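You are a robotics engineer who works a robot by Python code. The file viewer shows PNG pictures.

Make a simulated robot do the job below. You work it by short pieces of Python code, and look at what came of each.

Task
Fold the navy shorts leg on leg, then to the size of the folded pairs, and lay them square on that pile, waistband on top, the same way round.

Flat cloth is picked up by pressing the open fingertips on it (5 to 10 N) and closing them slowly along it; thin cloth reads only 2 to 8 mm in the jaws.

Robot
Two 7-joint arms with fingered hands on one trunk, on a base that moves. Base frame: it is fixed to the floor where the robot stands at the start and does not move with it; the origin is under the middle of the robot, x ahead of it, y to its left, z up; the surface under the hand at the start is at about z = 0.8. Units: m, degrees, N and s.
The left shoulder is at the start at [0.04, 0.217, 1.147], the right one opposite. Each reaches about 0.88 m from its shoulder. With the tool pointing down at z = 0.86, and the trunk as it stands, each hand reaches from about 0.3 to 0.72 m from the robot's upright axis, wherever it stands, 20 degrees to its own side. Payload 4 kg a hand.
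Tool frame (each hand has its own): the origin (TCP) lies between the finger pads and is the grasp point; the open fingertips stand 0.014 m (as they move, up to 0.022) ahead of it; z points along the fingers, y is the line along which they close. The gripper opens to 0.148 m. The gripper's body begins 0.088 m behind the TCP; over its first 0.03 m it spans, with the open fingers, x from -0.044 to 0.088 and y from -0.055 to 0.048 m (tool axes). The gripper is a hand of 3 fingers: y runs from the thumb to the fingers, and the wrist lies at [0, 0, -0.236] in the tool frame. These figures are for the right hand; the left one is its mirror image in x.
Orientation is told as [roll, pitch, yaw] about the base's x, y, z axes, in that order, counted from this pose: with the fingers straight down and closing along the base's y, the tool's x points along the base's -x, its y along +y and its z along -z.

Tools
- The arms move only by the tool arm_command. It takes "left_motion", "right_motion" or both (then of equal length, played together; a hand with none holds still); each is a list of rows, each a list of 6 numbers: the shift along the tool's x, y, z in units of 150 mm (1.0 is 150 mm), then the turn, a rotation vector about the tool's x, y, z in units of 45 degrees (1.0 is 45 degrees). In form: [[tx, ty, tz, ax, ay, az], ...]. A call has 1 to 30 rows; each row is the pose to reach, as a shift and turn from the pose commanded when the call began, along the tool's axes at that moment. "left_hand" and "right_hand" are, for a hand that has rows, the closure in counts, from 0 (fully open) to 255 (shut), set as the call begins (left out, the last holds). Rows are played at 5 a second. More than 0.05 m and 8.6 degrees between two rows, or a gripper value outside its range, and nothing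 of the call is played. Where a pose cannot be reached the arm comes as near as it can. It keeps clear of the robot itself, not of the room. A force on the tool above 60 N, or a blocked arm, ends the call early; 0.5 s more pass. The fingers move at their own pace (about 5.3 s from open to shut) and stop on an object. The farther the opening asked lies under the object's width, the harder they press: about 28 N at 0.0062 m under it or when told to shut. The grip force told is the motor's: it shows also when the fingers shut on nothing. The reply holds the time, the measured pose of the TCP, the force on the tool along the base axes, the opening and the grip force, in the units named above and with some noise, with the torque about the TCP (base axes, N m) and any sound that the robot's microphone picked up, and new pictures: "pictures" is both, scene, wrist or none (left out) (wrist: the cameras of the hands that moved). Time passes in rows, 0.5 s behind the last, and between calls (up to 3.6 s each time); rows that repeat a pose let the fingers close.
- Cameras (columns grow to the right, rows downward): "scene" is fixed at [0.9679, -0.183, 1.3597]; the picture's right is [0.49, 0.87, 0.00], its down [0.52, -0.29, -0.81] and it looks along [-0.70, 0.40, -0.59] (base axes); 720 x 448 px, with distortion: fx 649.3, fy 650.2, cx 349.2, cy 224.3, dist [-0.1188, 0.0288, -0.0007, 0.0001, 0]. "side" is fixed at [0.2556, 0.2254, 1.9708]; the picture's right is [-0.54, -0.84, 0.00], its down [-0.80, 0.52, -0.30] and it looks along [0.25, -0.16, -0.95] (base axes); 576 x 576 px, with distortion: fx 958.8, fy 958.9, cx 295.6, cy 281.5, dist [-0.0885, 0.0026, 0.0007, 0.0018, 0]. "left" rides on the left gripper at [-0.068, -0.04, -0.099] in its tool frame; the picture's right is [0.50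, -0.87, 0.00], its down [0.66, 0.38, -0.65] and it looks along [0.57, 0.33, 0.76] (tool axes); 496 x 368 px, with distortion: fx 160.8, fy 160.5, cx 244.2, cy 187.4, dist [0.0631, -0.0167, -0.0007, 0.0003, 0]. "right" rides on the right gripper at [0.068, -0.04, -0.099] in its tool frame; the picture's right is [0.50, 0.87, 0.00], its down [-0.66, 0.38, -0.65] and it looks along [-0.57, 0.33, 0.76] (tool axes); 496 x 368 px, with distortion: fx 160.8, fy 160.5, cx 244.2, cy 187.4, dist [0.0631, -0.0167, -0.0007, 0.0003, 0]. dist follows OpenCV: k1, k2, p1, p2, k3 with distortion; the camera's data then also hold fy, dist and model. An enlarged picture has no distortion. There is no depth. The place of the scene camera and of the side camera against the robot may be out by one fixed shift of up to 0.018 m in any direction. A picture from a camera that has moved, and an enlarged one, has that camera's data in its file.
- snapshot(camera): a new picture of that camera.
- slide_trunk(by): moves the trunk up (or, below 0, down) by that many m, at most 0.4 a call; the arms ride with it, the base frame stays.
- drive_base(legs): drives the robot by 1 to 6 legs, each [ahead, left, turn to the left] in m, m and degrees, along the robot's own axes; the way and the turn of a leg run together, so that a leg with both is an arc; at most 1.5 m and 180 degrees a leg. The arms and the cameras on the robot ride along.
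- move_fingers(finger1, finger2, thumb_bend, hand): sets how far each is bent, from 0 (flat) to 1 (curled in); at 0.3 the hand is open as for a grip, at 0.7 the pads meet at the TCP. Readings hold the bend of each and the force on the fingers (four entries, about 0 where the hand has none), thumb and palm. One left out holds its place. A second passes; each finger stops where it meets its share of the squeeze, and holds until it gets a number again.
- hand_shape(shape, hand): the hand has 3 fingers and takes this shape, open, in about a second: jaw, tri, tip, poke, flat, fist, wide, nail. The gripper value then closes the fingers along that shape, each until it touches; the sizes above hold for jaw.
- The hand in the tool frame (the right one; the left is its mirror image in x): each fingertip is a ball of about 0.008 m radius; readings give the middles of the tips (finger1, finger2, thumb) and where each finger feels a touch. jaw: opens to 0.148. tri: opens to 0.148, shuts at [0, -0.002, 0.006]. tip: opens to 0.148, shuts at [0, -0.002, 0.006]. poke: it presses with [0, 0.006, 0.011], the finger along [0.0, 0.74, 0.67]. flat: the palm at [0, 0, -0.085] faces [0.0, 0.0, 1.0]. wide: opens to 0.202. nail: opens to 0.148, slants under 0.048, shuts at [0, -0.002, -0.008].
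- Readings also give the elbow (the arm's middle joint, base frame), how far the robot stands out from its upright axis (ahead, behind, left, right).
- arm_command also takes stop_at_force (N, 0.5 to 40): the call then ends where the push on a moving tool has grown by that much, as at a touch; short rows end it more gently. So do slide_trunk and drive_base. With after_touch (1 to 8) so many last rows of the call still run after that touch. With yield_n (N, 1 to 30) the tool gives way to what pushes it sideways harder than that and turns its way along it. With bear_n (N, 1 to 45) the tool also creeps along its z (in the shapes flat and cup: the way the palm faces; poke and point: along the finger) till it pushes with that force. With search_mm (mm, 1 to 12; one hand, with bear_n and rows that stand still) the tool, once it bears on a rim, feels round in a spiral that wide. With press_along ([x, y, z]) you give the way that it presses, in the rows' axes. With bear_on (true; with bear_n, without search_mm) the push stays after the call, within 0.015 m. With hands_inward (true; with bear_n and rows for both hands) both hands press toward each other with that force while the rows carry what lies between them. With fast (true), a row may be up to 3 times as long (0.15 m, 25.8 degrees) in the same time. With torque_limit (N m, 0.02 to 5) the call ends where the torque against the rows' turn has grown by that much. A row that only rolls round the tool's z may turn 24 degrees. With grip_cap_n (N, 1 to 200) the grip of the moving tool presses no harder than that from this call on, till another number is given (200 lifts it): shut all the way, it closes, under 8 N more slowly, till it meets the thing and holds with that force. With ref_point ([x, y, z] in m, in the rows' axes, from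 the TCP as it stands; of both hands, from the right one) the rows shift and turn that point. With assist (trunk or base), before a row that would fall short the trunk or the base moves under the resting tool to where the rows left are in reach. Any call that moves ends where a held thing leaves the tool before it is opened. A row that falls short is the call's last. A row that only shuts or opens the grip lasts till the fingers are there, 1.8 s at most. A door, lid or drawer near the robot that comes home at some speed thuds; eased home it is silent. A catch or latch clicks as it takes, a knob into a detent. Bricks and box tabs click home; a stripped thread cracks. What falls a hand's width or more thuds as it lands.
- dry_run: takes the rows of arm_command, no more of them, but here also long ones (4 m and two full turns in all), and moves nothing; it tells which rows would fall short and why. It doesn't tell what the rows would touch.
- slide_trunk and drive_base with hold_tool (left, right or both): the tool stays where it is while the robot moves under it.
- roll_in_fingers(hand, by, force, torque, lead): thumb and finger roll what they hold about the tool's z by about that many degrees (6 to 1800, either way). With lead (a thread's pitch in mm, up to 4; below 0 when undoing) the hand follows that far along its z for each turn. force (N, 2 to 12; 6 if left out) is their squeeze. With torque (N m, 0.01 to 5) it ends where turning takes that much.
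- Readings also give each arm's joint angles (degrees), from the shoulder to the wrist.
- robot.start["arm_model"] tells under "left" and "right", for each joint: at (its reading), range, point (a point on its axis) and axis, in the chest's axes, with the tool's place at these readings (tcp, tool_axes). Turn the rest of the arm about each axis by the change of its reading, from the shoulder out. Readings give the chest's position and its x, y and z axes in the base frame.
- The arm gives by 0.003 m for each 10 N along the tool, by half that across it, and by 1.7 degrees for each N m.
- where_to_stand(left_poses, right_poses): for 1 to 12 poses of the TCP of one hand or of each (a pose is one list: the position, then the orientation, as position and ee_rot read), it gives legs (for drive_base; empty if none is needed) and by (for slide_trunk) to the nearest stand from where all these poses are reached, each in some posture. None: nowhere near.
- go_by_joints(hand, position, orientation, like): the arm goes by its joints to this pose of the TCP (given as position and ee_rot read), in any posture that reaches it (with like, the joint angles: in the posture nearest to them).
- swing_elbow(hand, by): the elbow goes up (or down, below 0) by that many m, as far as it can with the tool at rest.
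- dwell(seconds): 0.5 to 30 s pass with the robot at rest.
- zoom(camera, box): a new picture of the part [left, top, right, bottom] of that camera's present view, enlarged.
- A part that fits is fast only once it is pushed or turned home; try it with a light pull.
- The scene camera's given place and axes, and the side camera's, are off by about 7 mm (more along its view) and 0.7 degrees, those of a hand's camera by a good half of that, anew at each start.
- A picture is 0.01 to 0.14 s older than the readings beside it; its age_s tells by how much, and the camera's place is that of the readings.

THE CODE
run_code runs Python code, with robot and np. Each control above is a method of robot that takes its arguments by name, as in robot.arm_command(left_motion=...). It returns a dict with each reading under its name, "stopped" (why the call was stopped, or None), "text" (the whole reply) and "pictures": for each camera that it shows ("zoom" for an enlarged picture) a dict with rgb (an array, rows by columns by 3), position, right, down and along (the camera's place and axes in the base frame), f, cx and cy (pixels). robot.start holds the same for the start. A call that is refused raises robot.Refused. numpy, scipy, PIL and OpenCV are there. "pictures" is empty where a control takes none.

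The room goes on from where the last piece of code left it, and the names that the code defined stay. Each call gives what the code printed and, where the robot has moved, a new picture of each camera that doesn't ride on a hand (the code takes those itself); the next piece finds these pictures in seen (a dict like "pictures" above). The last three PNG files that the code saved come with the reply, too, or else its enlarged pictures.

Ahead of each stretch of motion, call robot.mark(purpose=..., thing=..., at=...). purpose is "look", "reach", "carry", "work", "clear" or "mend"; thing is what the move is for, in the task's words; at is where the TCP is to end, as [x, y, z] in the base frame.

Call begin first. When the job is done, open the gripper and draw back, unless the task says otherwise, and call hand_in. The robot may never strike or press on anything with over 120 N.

Request:
begin()

```text
The code runs in /workdir/runs/start0.
t: 0.0
left_position: [0.5114, 0.3274, 1.07]
left_ee_rot: [0.0, 0.1, 0.0]
left_force: [0.0, 0.0, 0.0]
left_wrist_torque: [0.0, 0.0, 0.0]
left_gripper_width: 0.1479
left_grip_force: 0.0
left_shape: jaw
left_bend: [0.3, 0.3, 0.3]
left_finger forces: [0.1, 0.0, 0.0, 0.0, 0.1, 0.1]
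left_fingertips: [[-0.0707, 0.0411, 0.006], [0.0714, 0.0414, 0.0067], [0.0002, -0.0824, 0.0058]]
left_joint angles: [119.5, 49.0, -106.7, 88.8, -111.5, 118.7, -92.1]
left_elbow: [0.272, 0.473, 1.268]
right_position: [0.4427, -0.0932, 1.0755]
right_ee_rot: [0.0, 0.1, -0.1]
right_force: [0.0, 0.0, 0.0]
right_wrist_torque: [0.0, 0.0, 0.0]
right_gripper_width: 0.1479
right_grip_force: 0.0
right_shape: jaw
right_bend: [0.3, 0.3, 0.3]
right_finger forces: [0.1, 0.1, 0.1, 0.0, 0.0, 0.0]
right_fingertips: [[0.0709, 0.0406, 0.006], [-0.0713, 0.0408, 0.0063], [-0.0003, -0.082, 0.0062]]
right_joint angles: [107.0, 27.1, -81.9, 104.2, -115.8, 126.2, 125.7]
right_elbow: [0.3629, -0.356, 1.25]
trunk travel left (down, up): [-0.318, 0.188]
robot x, y, heading: [0.0007, -0.0006, -0.1]
stands out: [0.61, 0.28, 0.55, 0.42]
chest position: [0.0053, 0.001, 1.1465]
chest axes: [[1.0, 0.0, -0.0046], [0.0, 1.0, -0.0009], [0.0046, 0.0009, 1.0]]
at 0 s; pictures: scene, side
```

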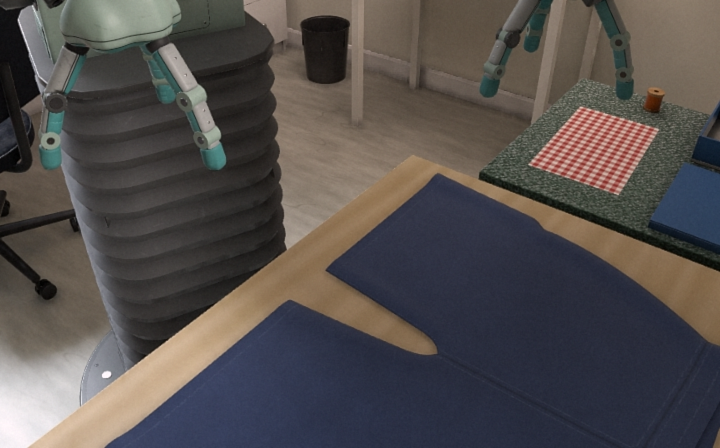

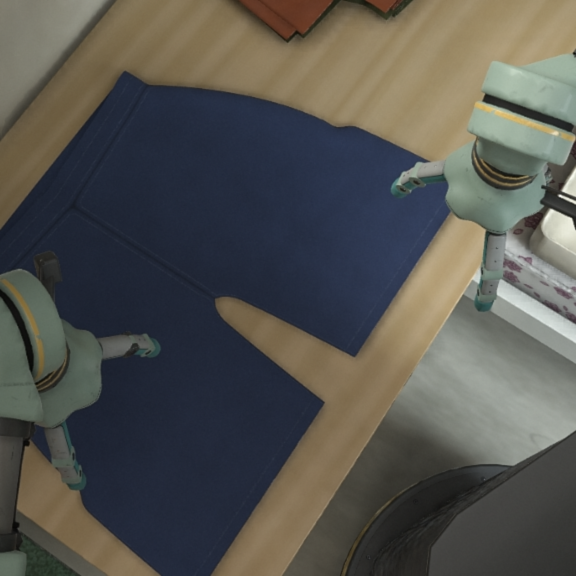

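```python
from PIL import Image
import cv2, os
print(robot.start.keys())
print(robot.start['arm_model'])
P={}
for c in ['scene','side','left','right']:
    r=robot.snapshot(camera=c)
    P[c]=r['pictures'][c]
    print(c,{k:v for k,v in P[c].items() if k!='rgb'})
def save(img,name,s=1):
    im=Image.fromarray(img)
    if s!=1: im=im.resize((int(im.width*s),int(im.height*s)),Image.LANCZOS)
    im.save(name)
save(P['left']['rgb'],'l.png',2);save(P['right']['rgb'],'r.png',2);save(P['side']['rgb'],'s.png',2)
```

```text
dict_keys(['stopped', 'text', 't', 'left_position', 'left_ee_rot', 'left_force', 'left_wrist_torque', 'left_gripper_width', 'left_grip_force', 'left_shape', 'left_bend', 'left_finger forces', 'left_fingertips', 'left_joint angles', 'left_elbow', 'right_position', 'right_ee_rot', 'right_force', 'right_wrist_torque', 'right_gripper_width', 'right_grip_force', 'right_shape', 'right_bend', 'right_finger forces', 'right_fingertips', 'right_joint angles', 'right_elbow', 'trunk travel left (down, up)', 'robot x, y, heading', 'stands out', 'chest position', 'chest axes', 'pictures', 'arm_model'])
{'left': {'at': [119.47, 49.03, -106.7, 88.85, -111.47, 118.66, -92.09], 'range': [[-66.0, 170.0], [-23.0, 147.0], [-147.0, 147.0], [2.0, 144.0], [-164.0, 164.0], [-164.0, 164.0], [-172.0, 172.0]], 'point': [[0.0347, 0.1454, 0.0011], [0.0347, 0.2155, 0.0012], [0.0971, 0.2982, 0.0369], [0.2658, 0.4723, 0.1235], [0.3519, 0.4409, 0.1434], [0.4996, 0.3252, 0.1652], [0.5001, 0.3253, 0.1102]], 'axis': [[0.0, -1.0, -0.0009], [-0.496, -0.0008, 0.8683], [-0.5693, -0.7548, -0.3259], [0.2867, 0.1892, -0.9391], [-0.7818, 0.6127, -0.1152], [-0.0358, 0.8648, 0.5008], [-0.0082, -0.0011, 1.0]], 'slides': [False, False, False, False, False, False, False], 'tcp': [0.5016, 0.3255, -0.0705], 'tool_axes':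 [[-1.0, -0.0002, -0.0082], [-0.0002, 1.0, 0.0011], [0.0082, 0.0011, -1.0]]}, 'right': {'at': [106.97, 27.05, -81.87, 104.24, -115.85, 126.22, 125.66], 'range': [[-66.0, 170.0], [-23.0, 147.0], [-147.0, 147.0], [2.0, 144.0], [-164.0, 164.0], [-164.0, 164.0], [-172.0, 172.0]], 'point': [[0.0347, -0.1474, 0.0009], [0.0347, -0.2176, 0.0008], [0.1279, -0.2674, 0.0297], [0.3571, -0.3573, 0.1051], [0.3995, -0.2781, 0.1322], [0.4311, -0.0956, 0.1693], [0.4315, -0.0955, 0.1143]], 'axis': [[0.0, -1.0, -0.0009], [0.2963, 0.0008, -0.9551], [0.8506, -0.455, 0.2635], [-0.3548, -0.1268, 0.9263], [0.1669, 0.9663, 0.1961], [-0.4995, 0.7059, -0.5023], [0.0071, 0.0021, -1.0]], 'slides': [False, False, False, False, False, False, False], 'tcp': [0.4328, -0.0951, -0.0664], 'tool_axes': [[-1.0, 0.0025, -0.0071], [0.0024, 1.0, 0.0021], [0.0071, 0.0021, -1.0]]}}
scene {'position': array([ 0.9679, -0.183 ,  1.3597]), 'right': array([0.4931, 0.87  , 0.    ]), 'down': array([ 0.5159, -0.2924, -0.8052]), 'along': array([-0.7005,  0.397 , -0.593 ]), 'f': 649.3, 'cx': 349.2, 'cy': 224.3, 'fy': 650.2, 'dist': array([-1.188e-01,  2.880e-02, -7.000e-04,  1.000e-04,  0.000e+00]), 'model': 'radial', 'age_s': 0.017}
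side {'position': array([0.2556, 0.2254, 1.9708]), 'right': array([-0.544 , -0.8391,  0.    ]), 'down': array([-0.801 ,  0.5193, -0.2978]), 'along': array([ 0.2499, -0.162 , -0.9546]), 'f': 958.8, 'cx': 295.6, 'cy': 281.5, 'fy': 958.9, 'dist': array([-0.0885,  0.0026,  0.0007,  0.0018,  0.    ]), 'model': 'radial', 'age_s': 0.019}
left {'position': array([0.5807, 0.2878, 1.1699]), 'right': array([-4.991e-01, -8.665e-01,  2.000e-04]), 'down': array([-0.6546,  0.3772,  0.6552]), 'along': array([-0.5679,  0.3269, -0.7555]), 'f': 160.8, 'cx': 244.2, 'cy': 187.4, 'fy': 160.5, 'dist': array([ 0.0631, -0.0167, -0.0007,  0.0003,  0.    ]), 'model': 'radial', 'age_s': 0.032}
right {'position': array([ 0.3748, -0.1331,  1.1751]), 'right': array([-0.4986,  0.8669,  0.0029]), 'down': array([0.6577, 0.3761, 0.6527]), 'along': array([ 0.5647,  0.3274, -0.7576]), 'f': 160.8, 'cx': 244.2, 'cy': 187.4, 'fy': 160.5, 'dist': array([ 0.0631, -0.0167, -0.0007,  0.0003,  0.    ]), 'model': 'radial', 'age_s': 0.042}
at 0 s; pictures: l.png, r.png, s.png
```

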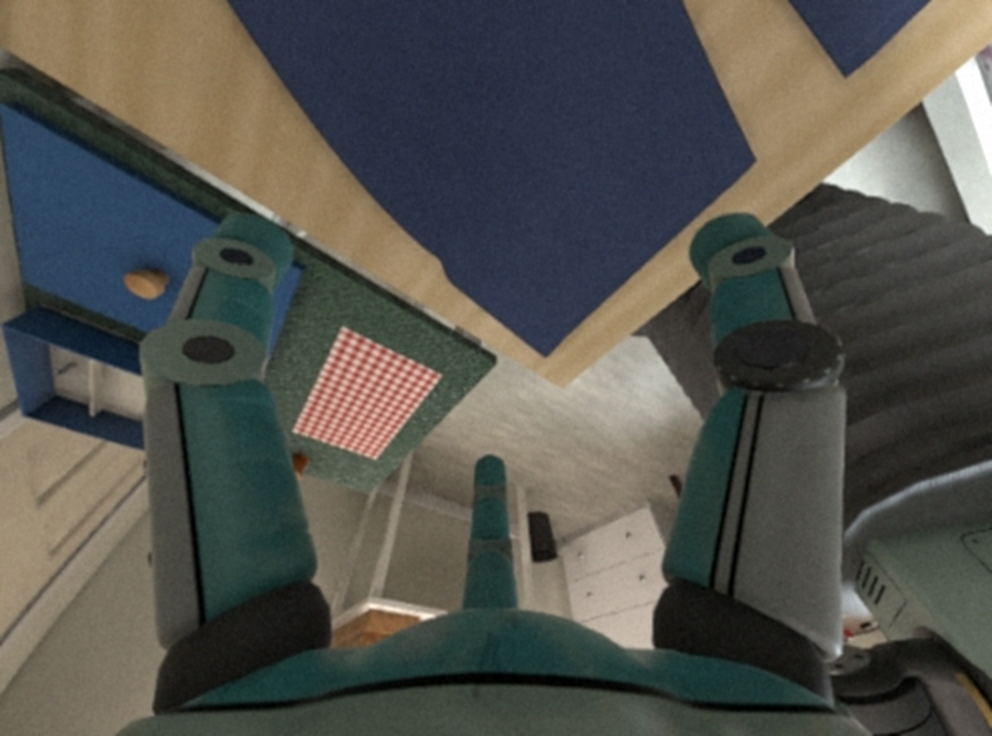

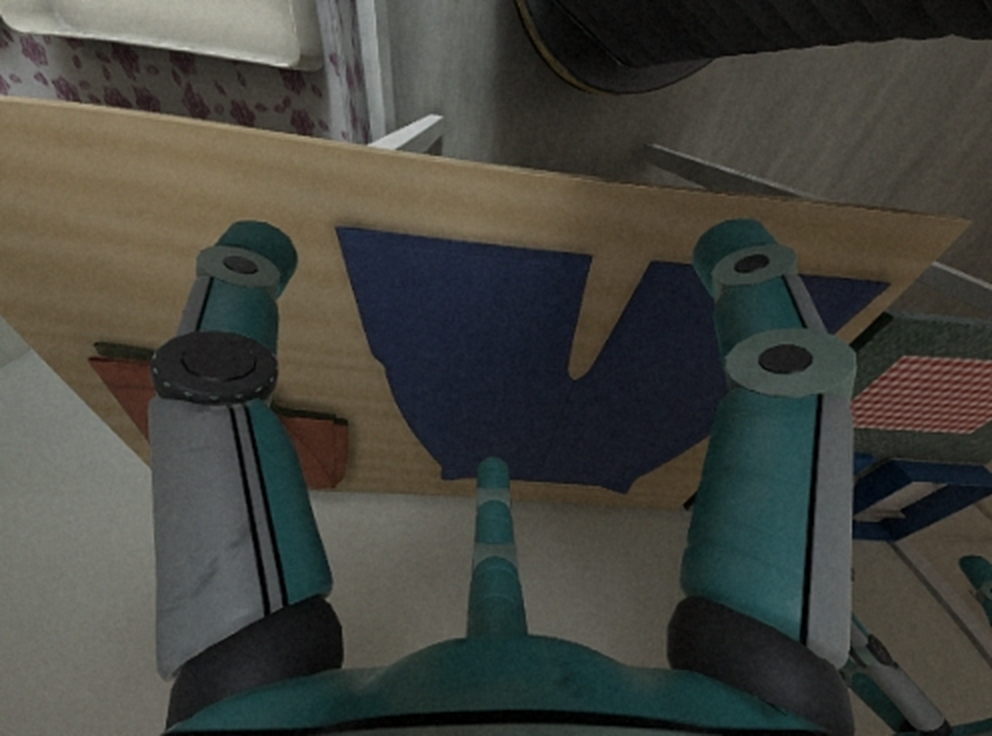

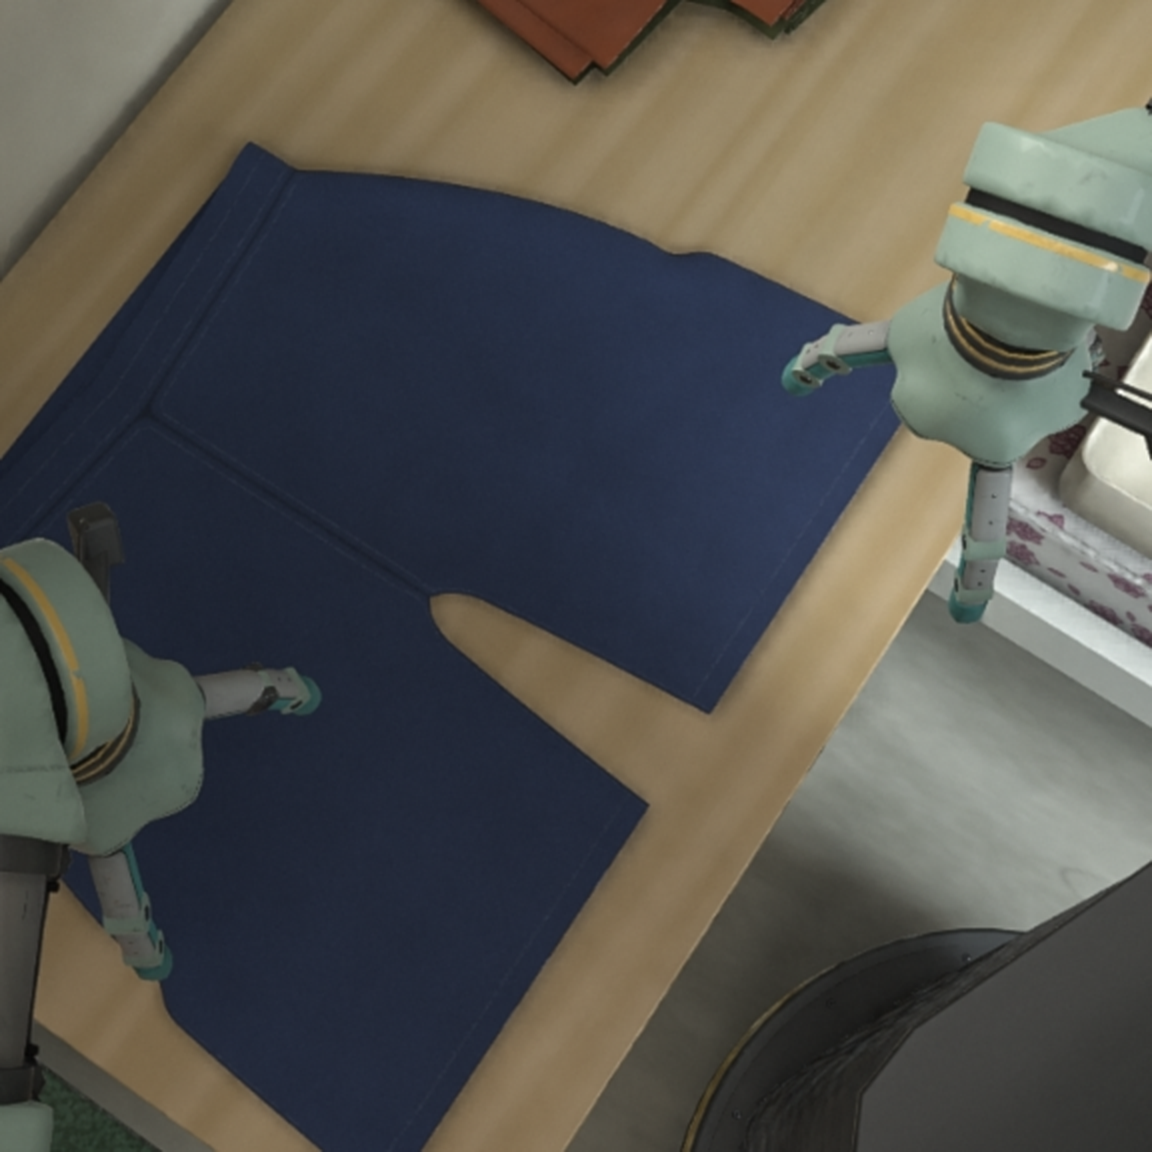

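```python
def proj(cam,X):
    X=np.asarray(X,float); d=X-cam['position']
    x=d@cam['right'];y=d@cam['down'];z=d@cam['along']
    z=np.where(z<1e-3,1e-3,z)
    x=x/z;y=y/z
    k=cam.get('dist',None)
    r2=x*x+y*y
    if k is not None:
        k1,k2,p1,p2,k3=k
        f=1+k1*r2+k2*r2**2+k3*r2**3
        xd=x*f+2*p1*x*y+p2*(r2+2*x*x); yd=y*f+p1*(r2+2*y*y)+2*p2*x*y
        bad=r2>4.0
        xd=np.where(bad,1e3,xd)
    else: xd,yd=x,y
    return np.stack([cam['f']*xd+cam['cx'],cam.get('fy',cam['f'])*yd+cam['cy']],-1)
def ray(cam,uv):
    K=np.array([[cam['f'],0,cam['cx']],[0,cam.get('fy',cam['f']),cam['cy']],[0,0,1]])
    k=cam.get('dist',None)
    k=np.zeros(5) if k is None else np.array(k,float)
    p=cv2.undistortPointsIter(np.array(uv,float).reshape(-1,1,2),K,k,None,None,(cv2.TERM_CRITERIA_COUNT|cv2.TERM_CRITERIA_EPS,100,1e-9)).reshape(-1,2)
    d=p[:,:1]*cam['right']+p[:,1:]*cam['down']+cam['along']
    return d/np.linalg.norm(d,axis=1,keepdims=True)
def onz(cam,uv,z=0.8):
    d=ray(cam,uv); t=(z-cam['position'][2])/d[:,2]
    return cam['position']+t[:,None]*d
def ortho(cam,z=0.8,xr=(0.2,1.05),yr=(-0.7,0.6),res=0.001,grid=True,gain=1.0):
    xs=np.arange(xr[1],xr[0],-res); ys=np.arange(yr[1],yr[0],-res)
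    Y,X=np.meshgrid(ys,xs)
    uv=proj(cam,np.stack([X,Y,np.full_like(X,z)],-1)).astype(np.float32)
    im=cv2.remap(cam['rgb'],uv[...,0],uv[...,1],cv2.INTER_CUBIC)
    im=np.clip(im.astype(float)*gain,0,255).astype(np.uint8)
    if grid:
        st=0.1 if res>=0.0008 else 0.05
        ov=im.copy()
        for x in np.arange(np.ceil(xr[0]/st)*st,xr[1],st):
            r=int(round((xr[1]-x)/res)); cv2.line(ov,(0,r),(im.shape[1],r),(255,255,0),1)
        for y in np.arange(np.ceil(yr[0]/st)*st,yr[1],st):
            c=int(round((yr[1]-y)/res)); cv2.line(ov,(c,0),(c,im.shape[0]),(255,255,0),1)
        im=cv2.addWeighted(ov,0.3,im,0.7,0)
        for x in np.arange(np.ceil(xr[0]/st)*st,xr[1],st):
            r=int(round((xr[1]-x)/res)); cv2.putText(im,'%.2f'%x,(2,r-2),0,0.45,(255,255,0),1)
        for y in np.arange(np.ceil(yr[0]/st)*st,yr[1],st):
            c=int(round((yr[1]-y)/res)); cv2.putText(im,'%.2f'%y,(c+2,14),0,0.45,(255,255,0),1)
    return im
save(ortho(P['side'],gain=1.4),'o1.png');save(ortho(P['scene'],gain=1.4),'o2.png');save(ortho(P['right'],gain=1.6),'o3.png')
```

```text
at 0 s; pictures: o1.png, o2.png, o3.png
```

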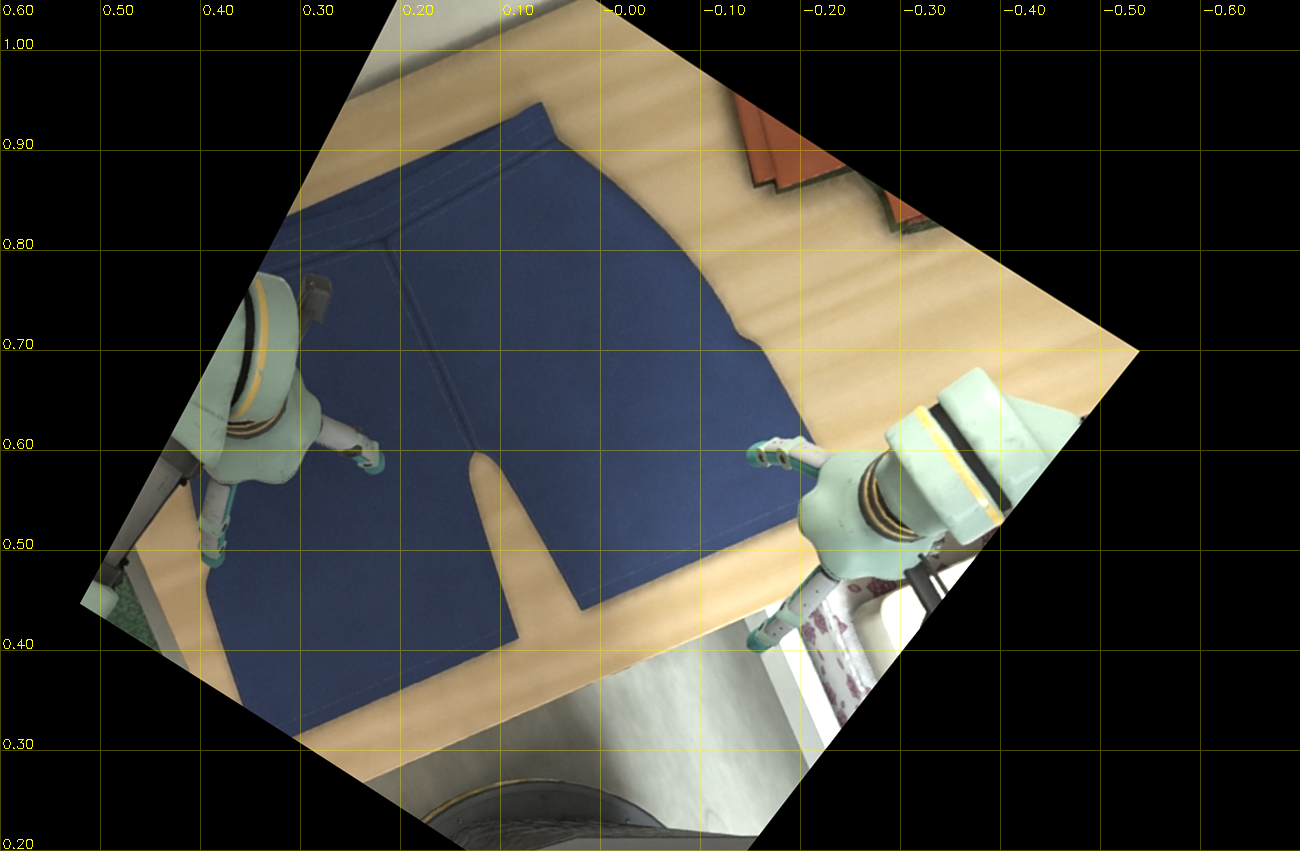

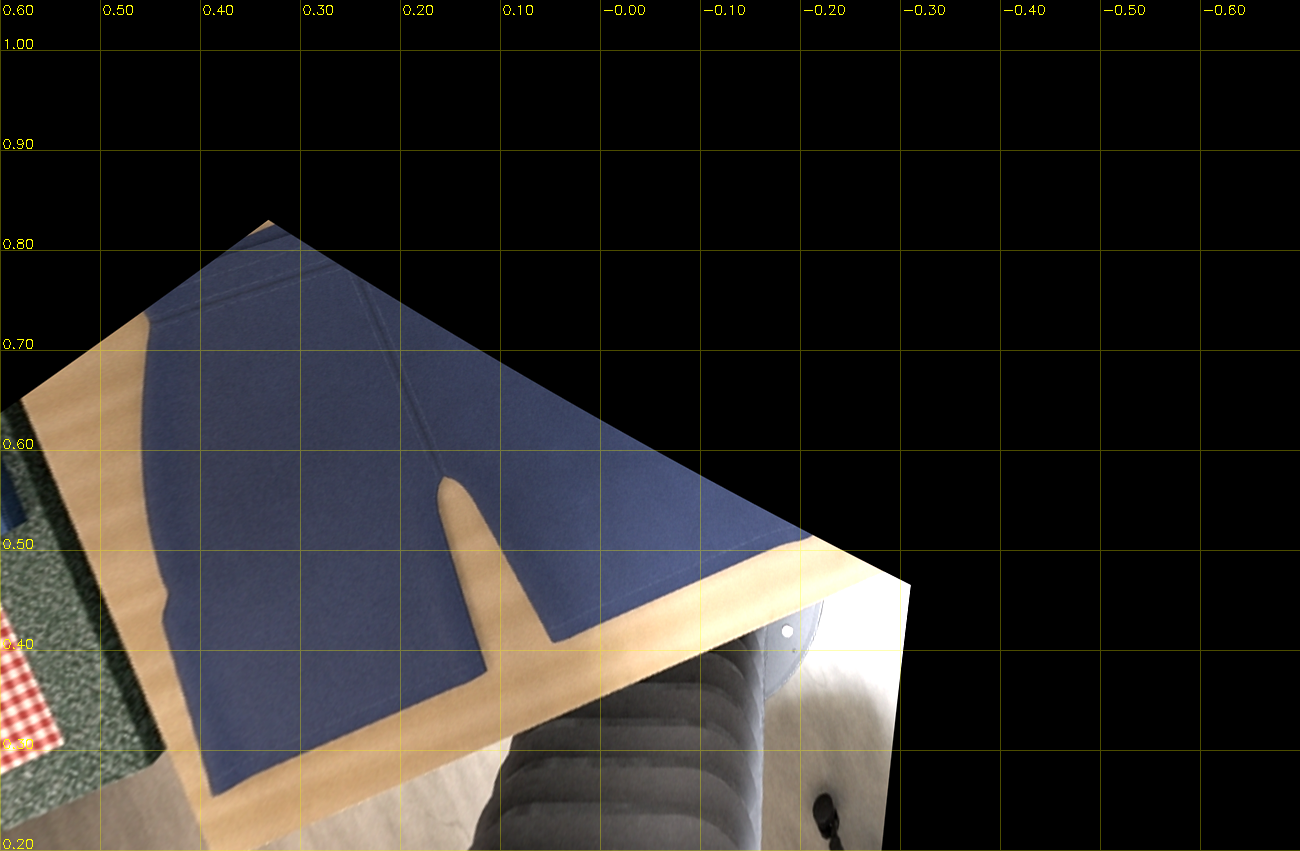

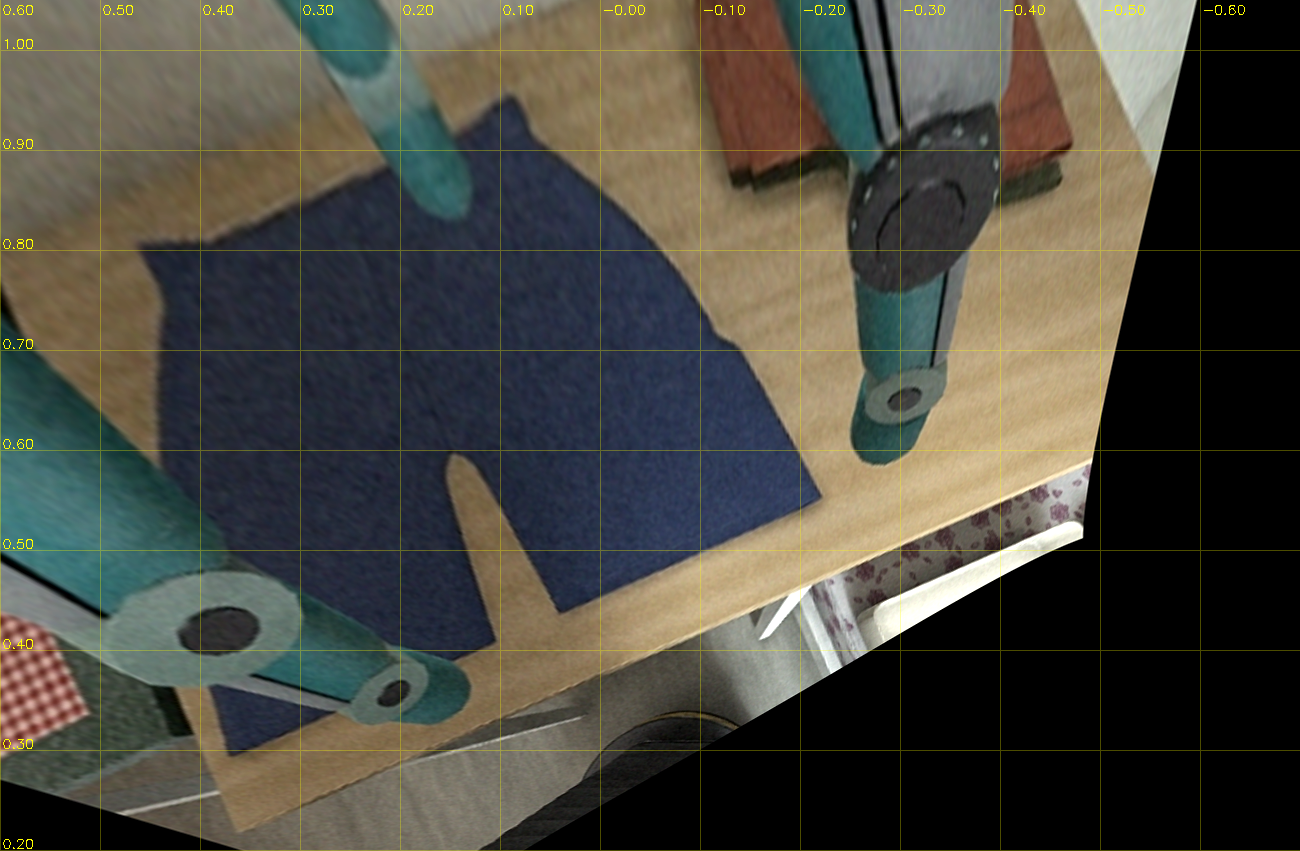

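```python
Z1=robot.zoom(camera='side',box=[220,0,430,90])['pictures']['zoom']
Z2=robot.zoom(camera='right',box=[30,150,200,270])['pictures']['zoom']
Z3=robot.zoom(camera='right',box=[190,200,360,280])['pictures']['zoom']
for z in (Z1,Z2,Z3): print(z['rgb'].shape,{k:v for k,v in z.items() if k!='rgb'})
def br(img,g=1.6): return np.clip(img.astype(float)*g,0,255).astype(np.uint8)
save(br(Z1['rgb']),'z1.png',2);save(br(Z2['rgb']),'z2.png',2);save(br(Z3['rgb']),'z3.png',2)
```

```text
(576, 576, 3) {'position': array([0.2556, 0.2254, 1.9708]), 'right': array([-0.544 , -0.8391,  0.    ]), 'down': array([-0.801 ,  0.5193, -0.2978]), 'along': array([ 0.2499, -0.162 , -0.9546]), 'f': 2605.6, 'cx': 207.7, 'cy': 823.7, 'age_s': 0.019}
(369, 496, 3) {'position': array([ 0.3748, -0.1331,  1.1751]), 'right': array([-0.4986,  0.8669,  0.0029]), 'down': array([0.6577, 0.3761, 0.6527]), 'along': array([ 0.5647,  0.3274, -0.7576]), 'f': 500.7, 'cx': 630.9, 'cy': 115.6, 'age_s': 0.042}
(369, 496, 3) {'position': array([ 0.3748, -0.1331,  1.1751]), 'right': array([-0.4986,  0.8669,  0.0029]), 'down': array([0.6577, 0.3761, 0.6527]), 'along': array([ 0.5647,  0.3274, -0.7576]), 'f': 479.2, 'cx': 160.2, 'cy': 30.3, 'age_s': 0.042}
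at 0 s; pictures: z1.png, z2.png, z3.png
```

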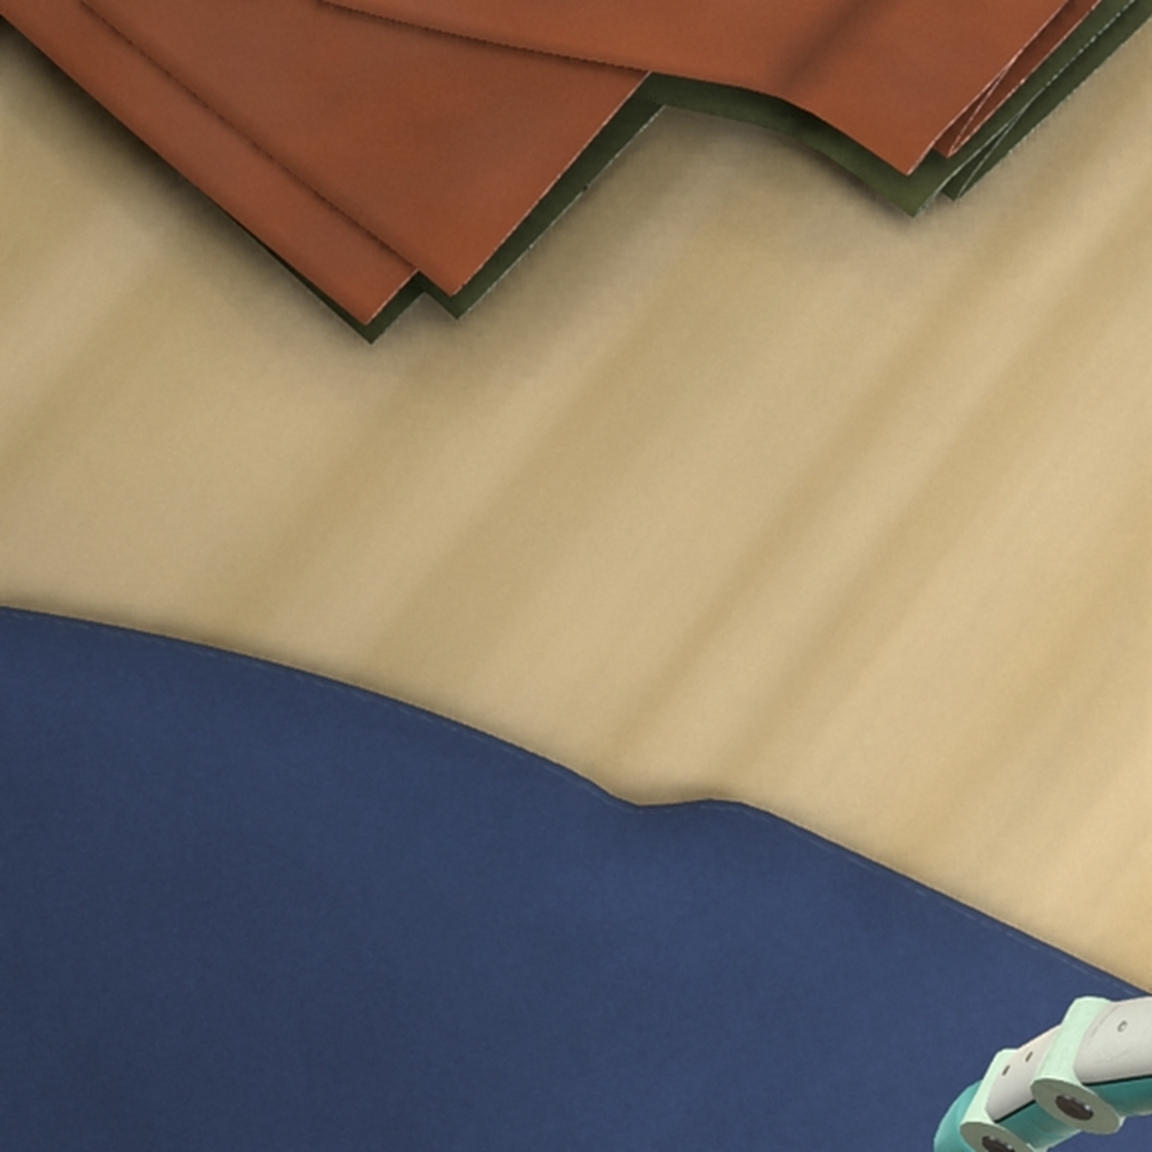

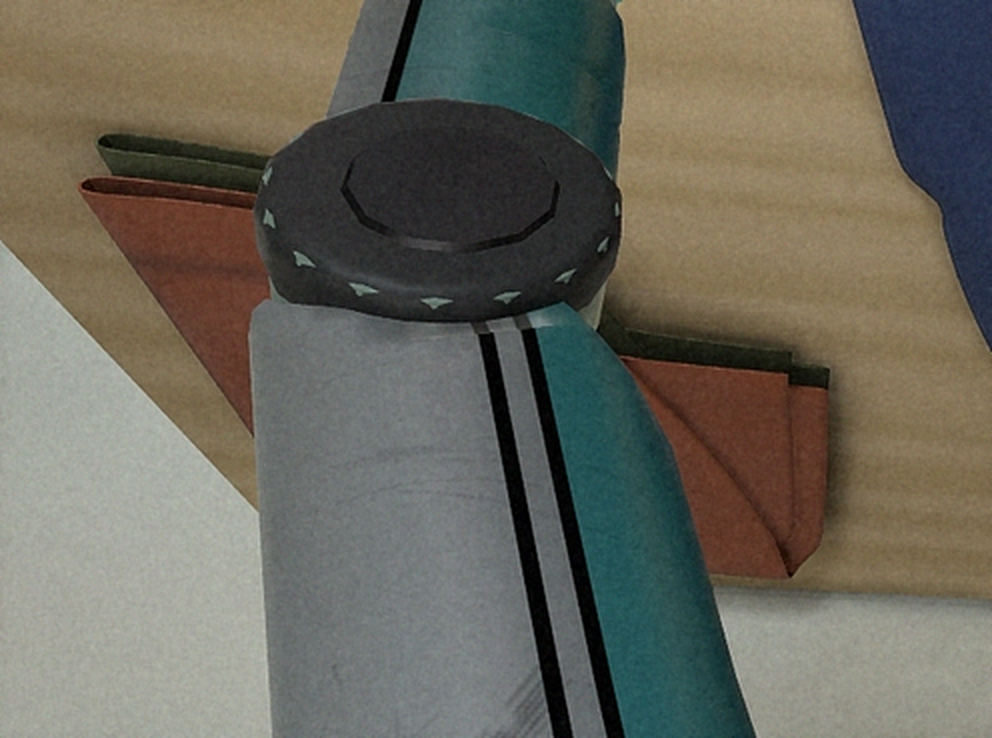

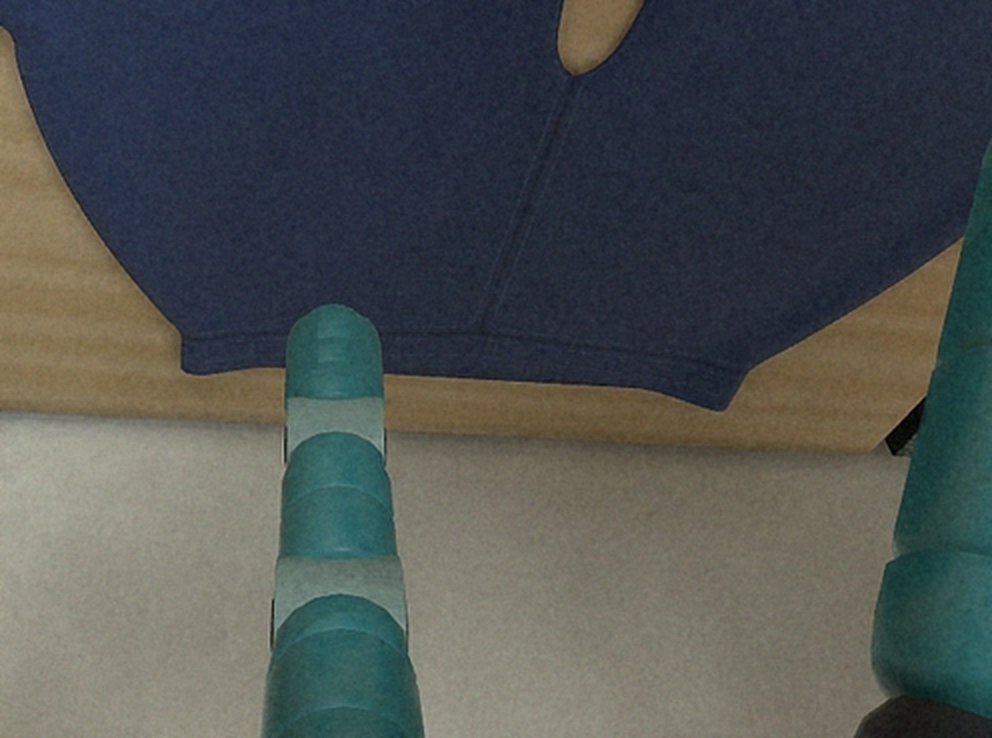

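```python
import time
def zoom(c,box): return robot.zoom(camera=c,box=[int(b) for b in box])['pictures']['zoom']
# high-res mosaics by tiles
def tiles(c,nx,ny,W,H):
    out=[]
    for j in range(ny):
        for i in range(nx):
            out.append(zoom(c,[max(0,i*W/nx-6),max(0,j*H/ny-6),min(W,(i+1)*W/nx+6),min(H,(j+1)*H/ny+6)]))
    return out
def rerender(ts,cam,s=3):
    # re-render in the camera's own (distorted) pixel grid, s times finer
    H,W=cam['rgb'].shape[:2]
    uu,vv=np.meshgrid((np.arange(W*s)+.5)/s-.5,(np.arange(H*s)+.5)/s-.5)
    d=ray(cam,np.stack([uu,vv],-1).reshape(-1,2)).reshape(H*s,W*s,3)
    out=cv2.resize(cam['rgb'],(W*s,H*s),interpolation=cv2.INTER_CUBIC); best=np.zeros((H*s,W*s))
    for t in ts:
        uv=proj(t,cam['position']+d).astype(np.float32); h,w=t['rgb'].shape[:2]
        m=np.minimum(np.minimum(uv[...,0],w-1-uv[...,0]),np.minimum(uv[...,1],h-1-uv[...,1]))
        im=cv2.remap(t['rgb'],uv[...,0],uv[...,1],cv2.INTER_LINEAR)
        k=m>best; out[k]=im[k]; best[k]=m[k]
    c=dict(cam); c['rgb']=out; c['f']=cam['f']*s; c['fy']=cam['fy']*s; c['cx']=(cam['cx']+.5)*s-.5; c['cy']=(cam['cy']+.5)*s-.5
    return c
def hires(c,n=3,s=3):
    cam=robot.snapshot(camera=c)['pictures'][c]; H,W=cam['rgb'].shape[:2]
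    return rerender(tiles(c,n,n,W,H),cam,s)
t0=time.time()
H0={c:hires(c,3,3 if c in('left','right') else 2) for c in ['scene','side','left','right']}
print(time.time()-t0)
save(br(H0['right']['rgb'],1.4),'a.png');save(br(H0['left']['rgb'],1.2),'b.png');save(br(H0['scene']['rgb'],1.3),'c.png')
```

```text
18.28553533554077
at 0 s; pictures: a.png, b.png, c.png
```

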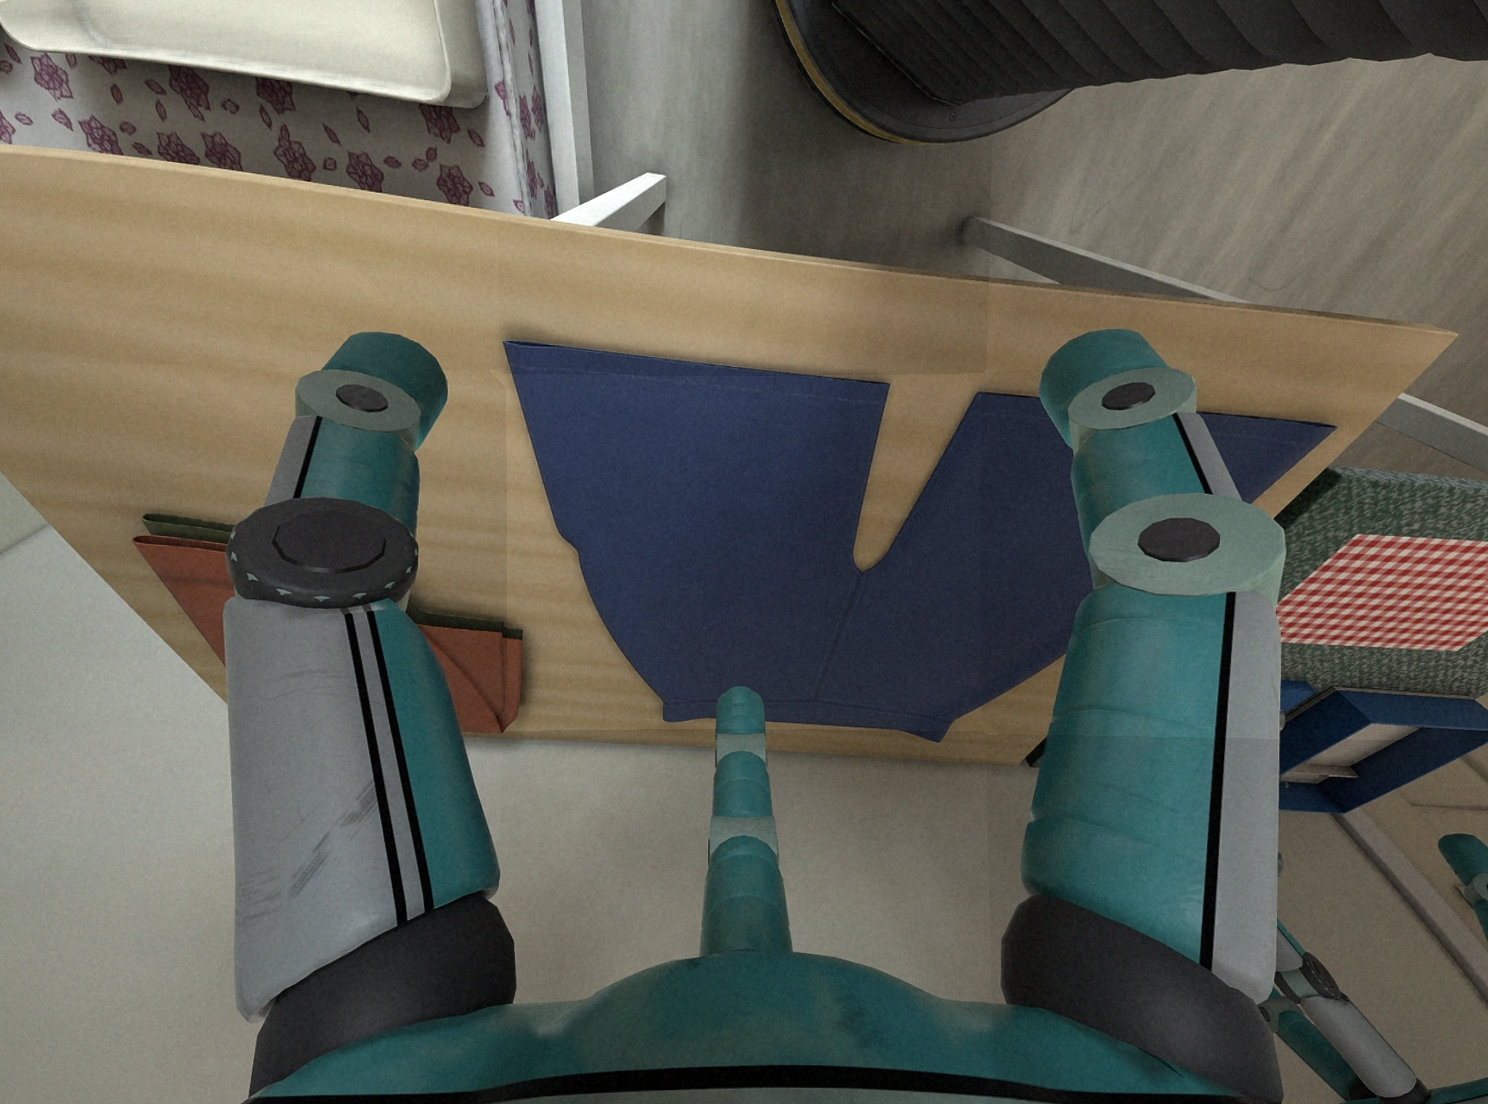

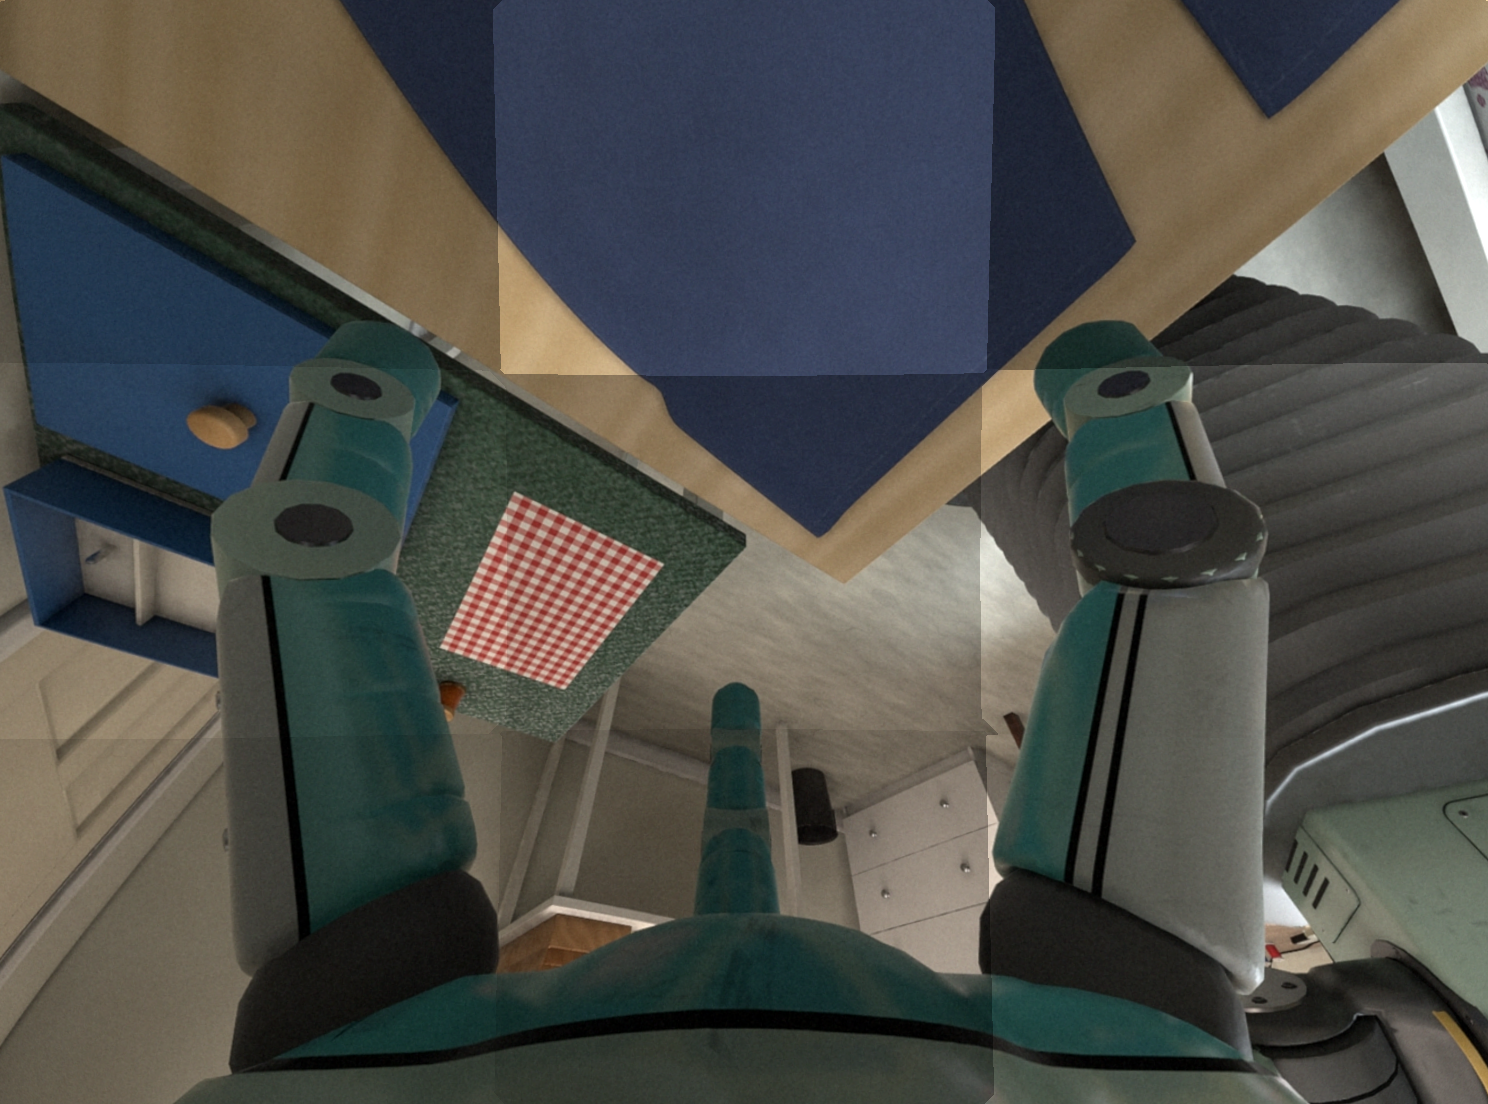

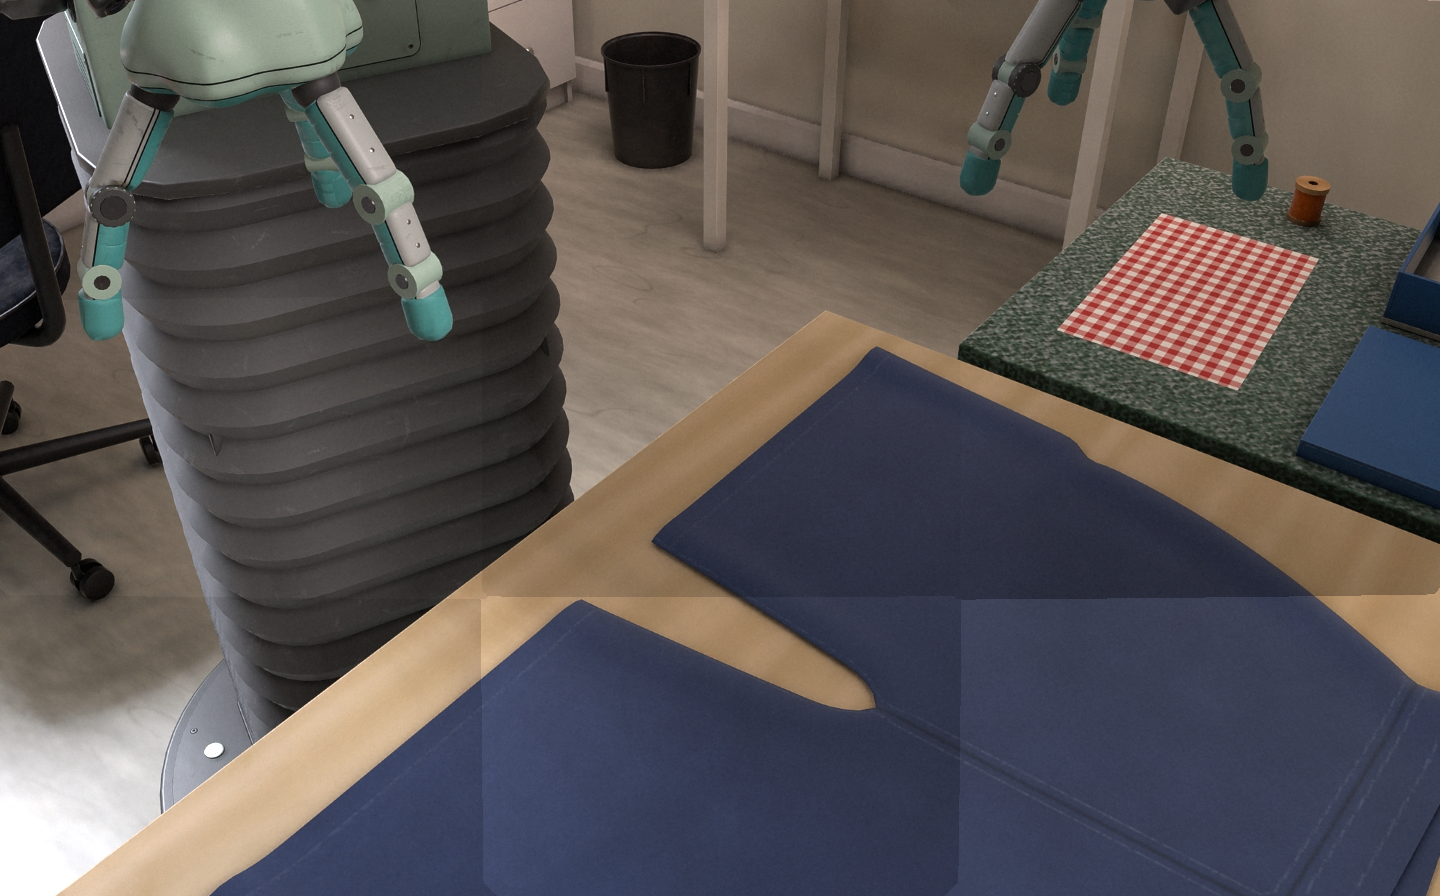

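```python
obs={
'right':{'crotch':(866,571),'Rin':(889,383),'Lin':(979,392),'Lout':(1335,427),'Rout':(503,341),'tc':(1457,334),'g_nr':(1358,535),'wR':(665,720),'junc':(818,700),'pileA':(523,640),'pileB':(503,632)},
'left':{'Lout':(819,537),'Lin':(1136,241),'Rin':(1270,118),'tc':(845,583),'g_nr':(663,565),'g_fr':(514,492),'g_fl':(441,647),'g_nl':(565,689)},
'scene':{'crotch':(877,708),'Lin':(652,541),'Rin':(581,600),'Lout':(877,347),'tc':(826,310),'g_nr':(1059,328),'g_fr':(1239,389),'g_fl':(1318,260),'g_nl':(1162,214)},
'side':{'crotch':(431,598),'Rin':(710,713),'Lin':(649,804),'wR':(250,143),'junc':(150,412),'pileA':(576,75),'pileB':(606,68)}}
def crops(items,r=20,s=5,cols=7,g=1.5):
    ims=[]
    for img,name,(u,v) in items:
        M=np.array([[s,0,(r-u)*s],[0,s,(r-v)*s]],float)
        c=br(cv2.warpAffine(img,M,(2*r*s,2*r*s),flags=cv2.INTER_CUBIC),g)
        cv2.drawMarker(c,(r*s,r*s),(255,0,0),cv2.MARKER_CROSS,14,1); cv2.putText(c,name,(2,14),0,0.5,(255,255,0),1); ims.append(c)
    while len(ims)%cols: ims.append(np.zeros_like(ims[0]))
    return np.vstack([np.hstack(ims[i:i+cols]) for i in range(0,len(ims),cols)])
save(crops([(H0[c]['rgb'],c+':'+n,p) for c in obs for n,p in obs[c].items()]),'a.png')
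save(br(H0['side']['rgb'],1.4),'b.png')
```

```text
at 0 s; pictures: a.png, b.png
```

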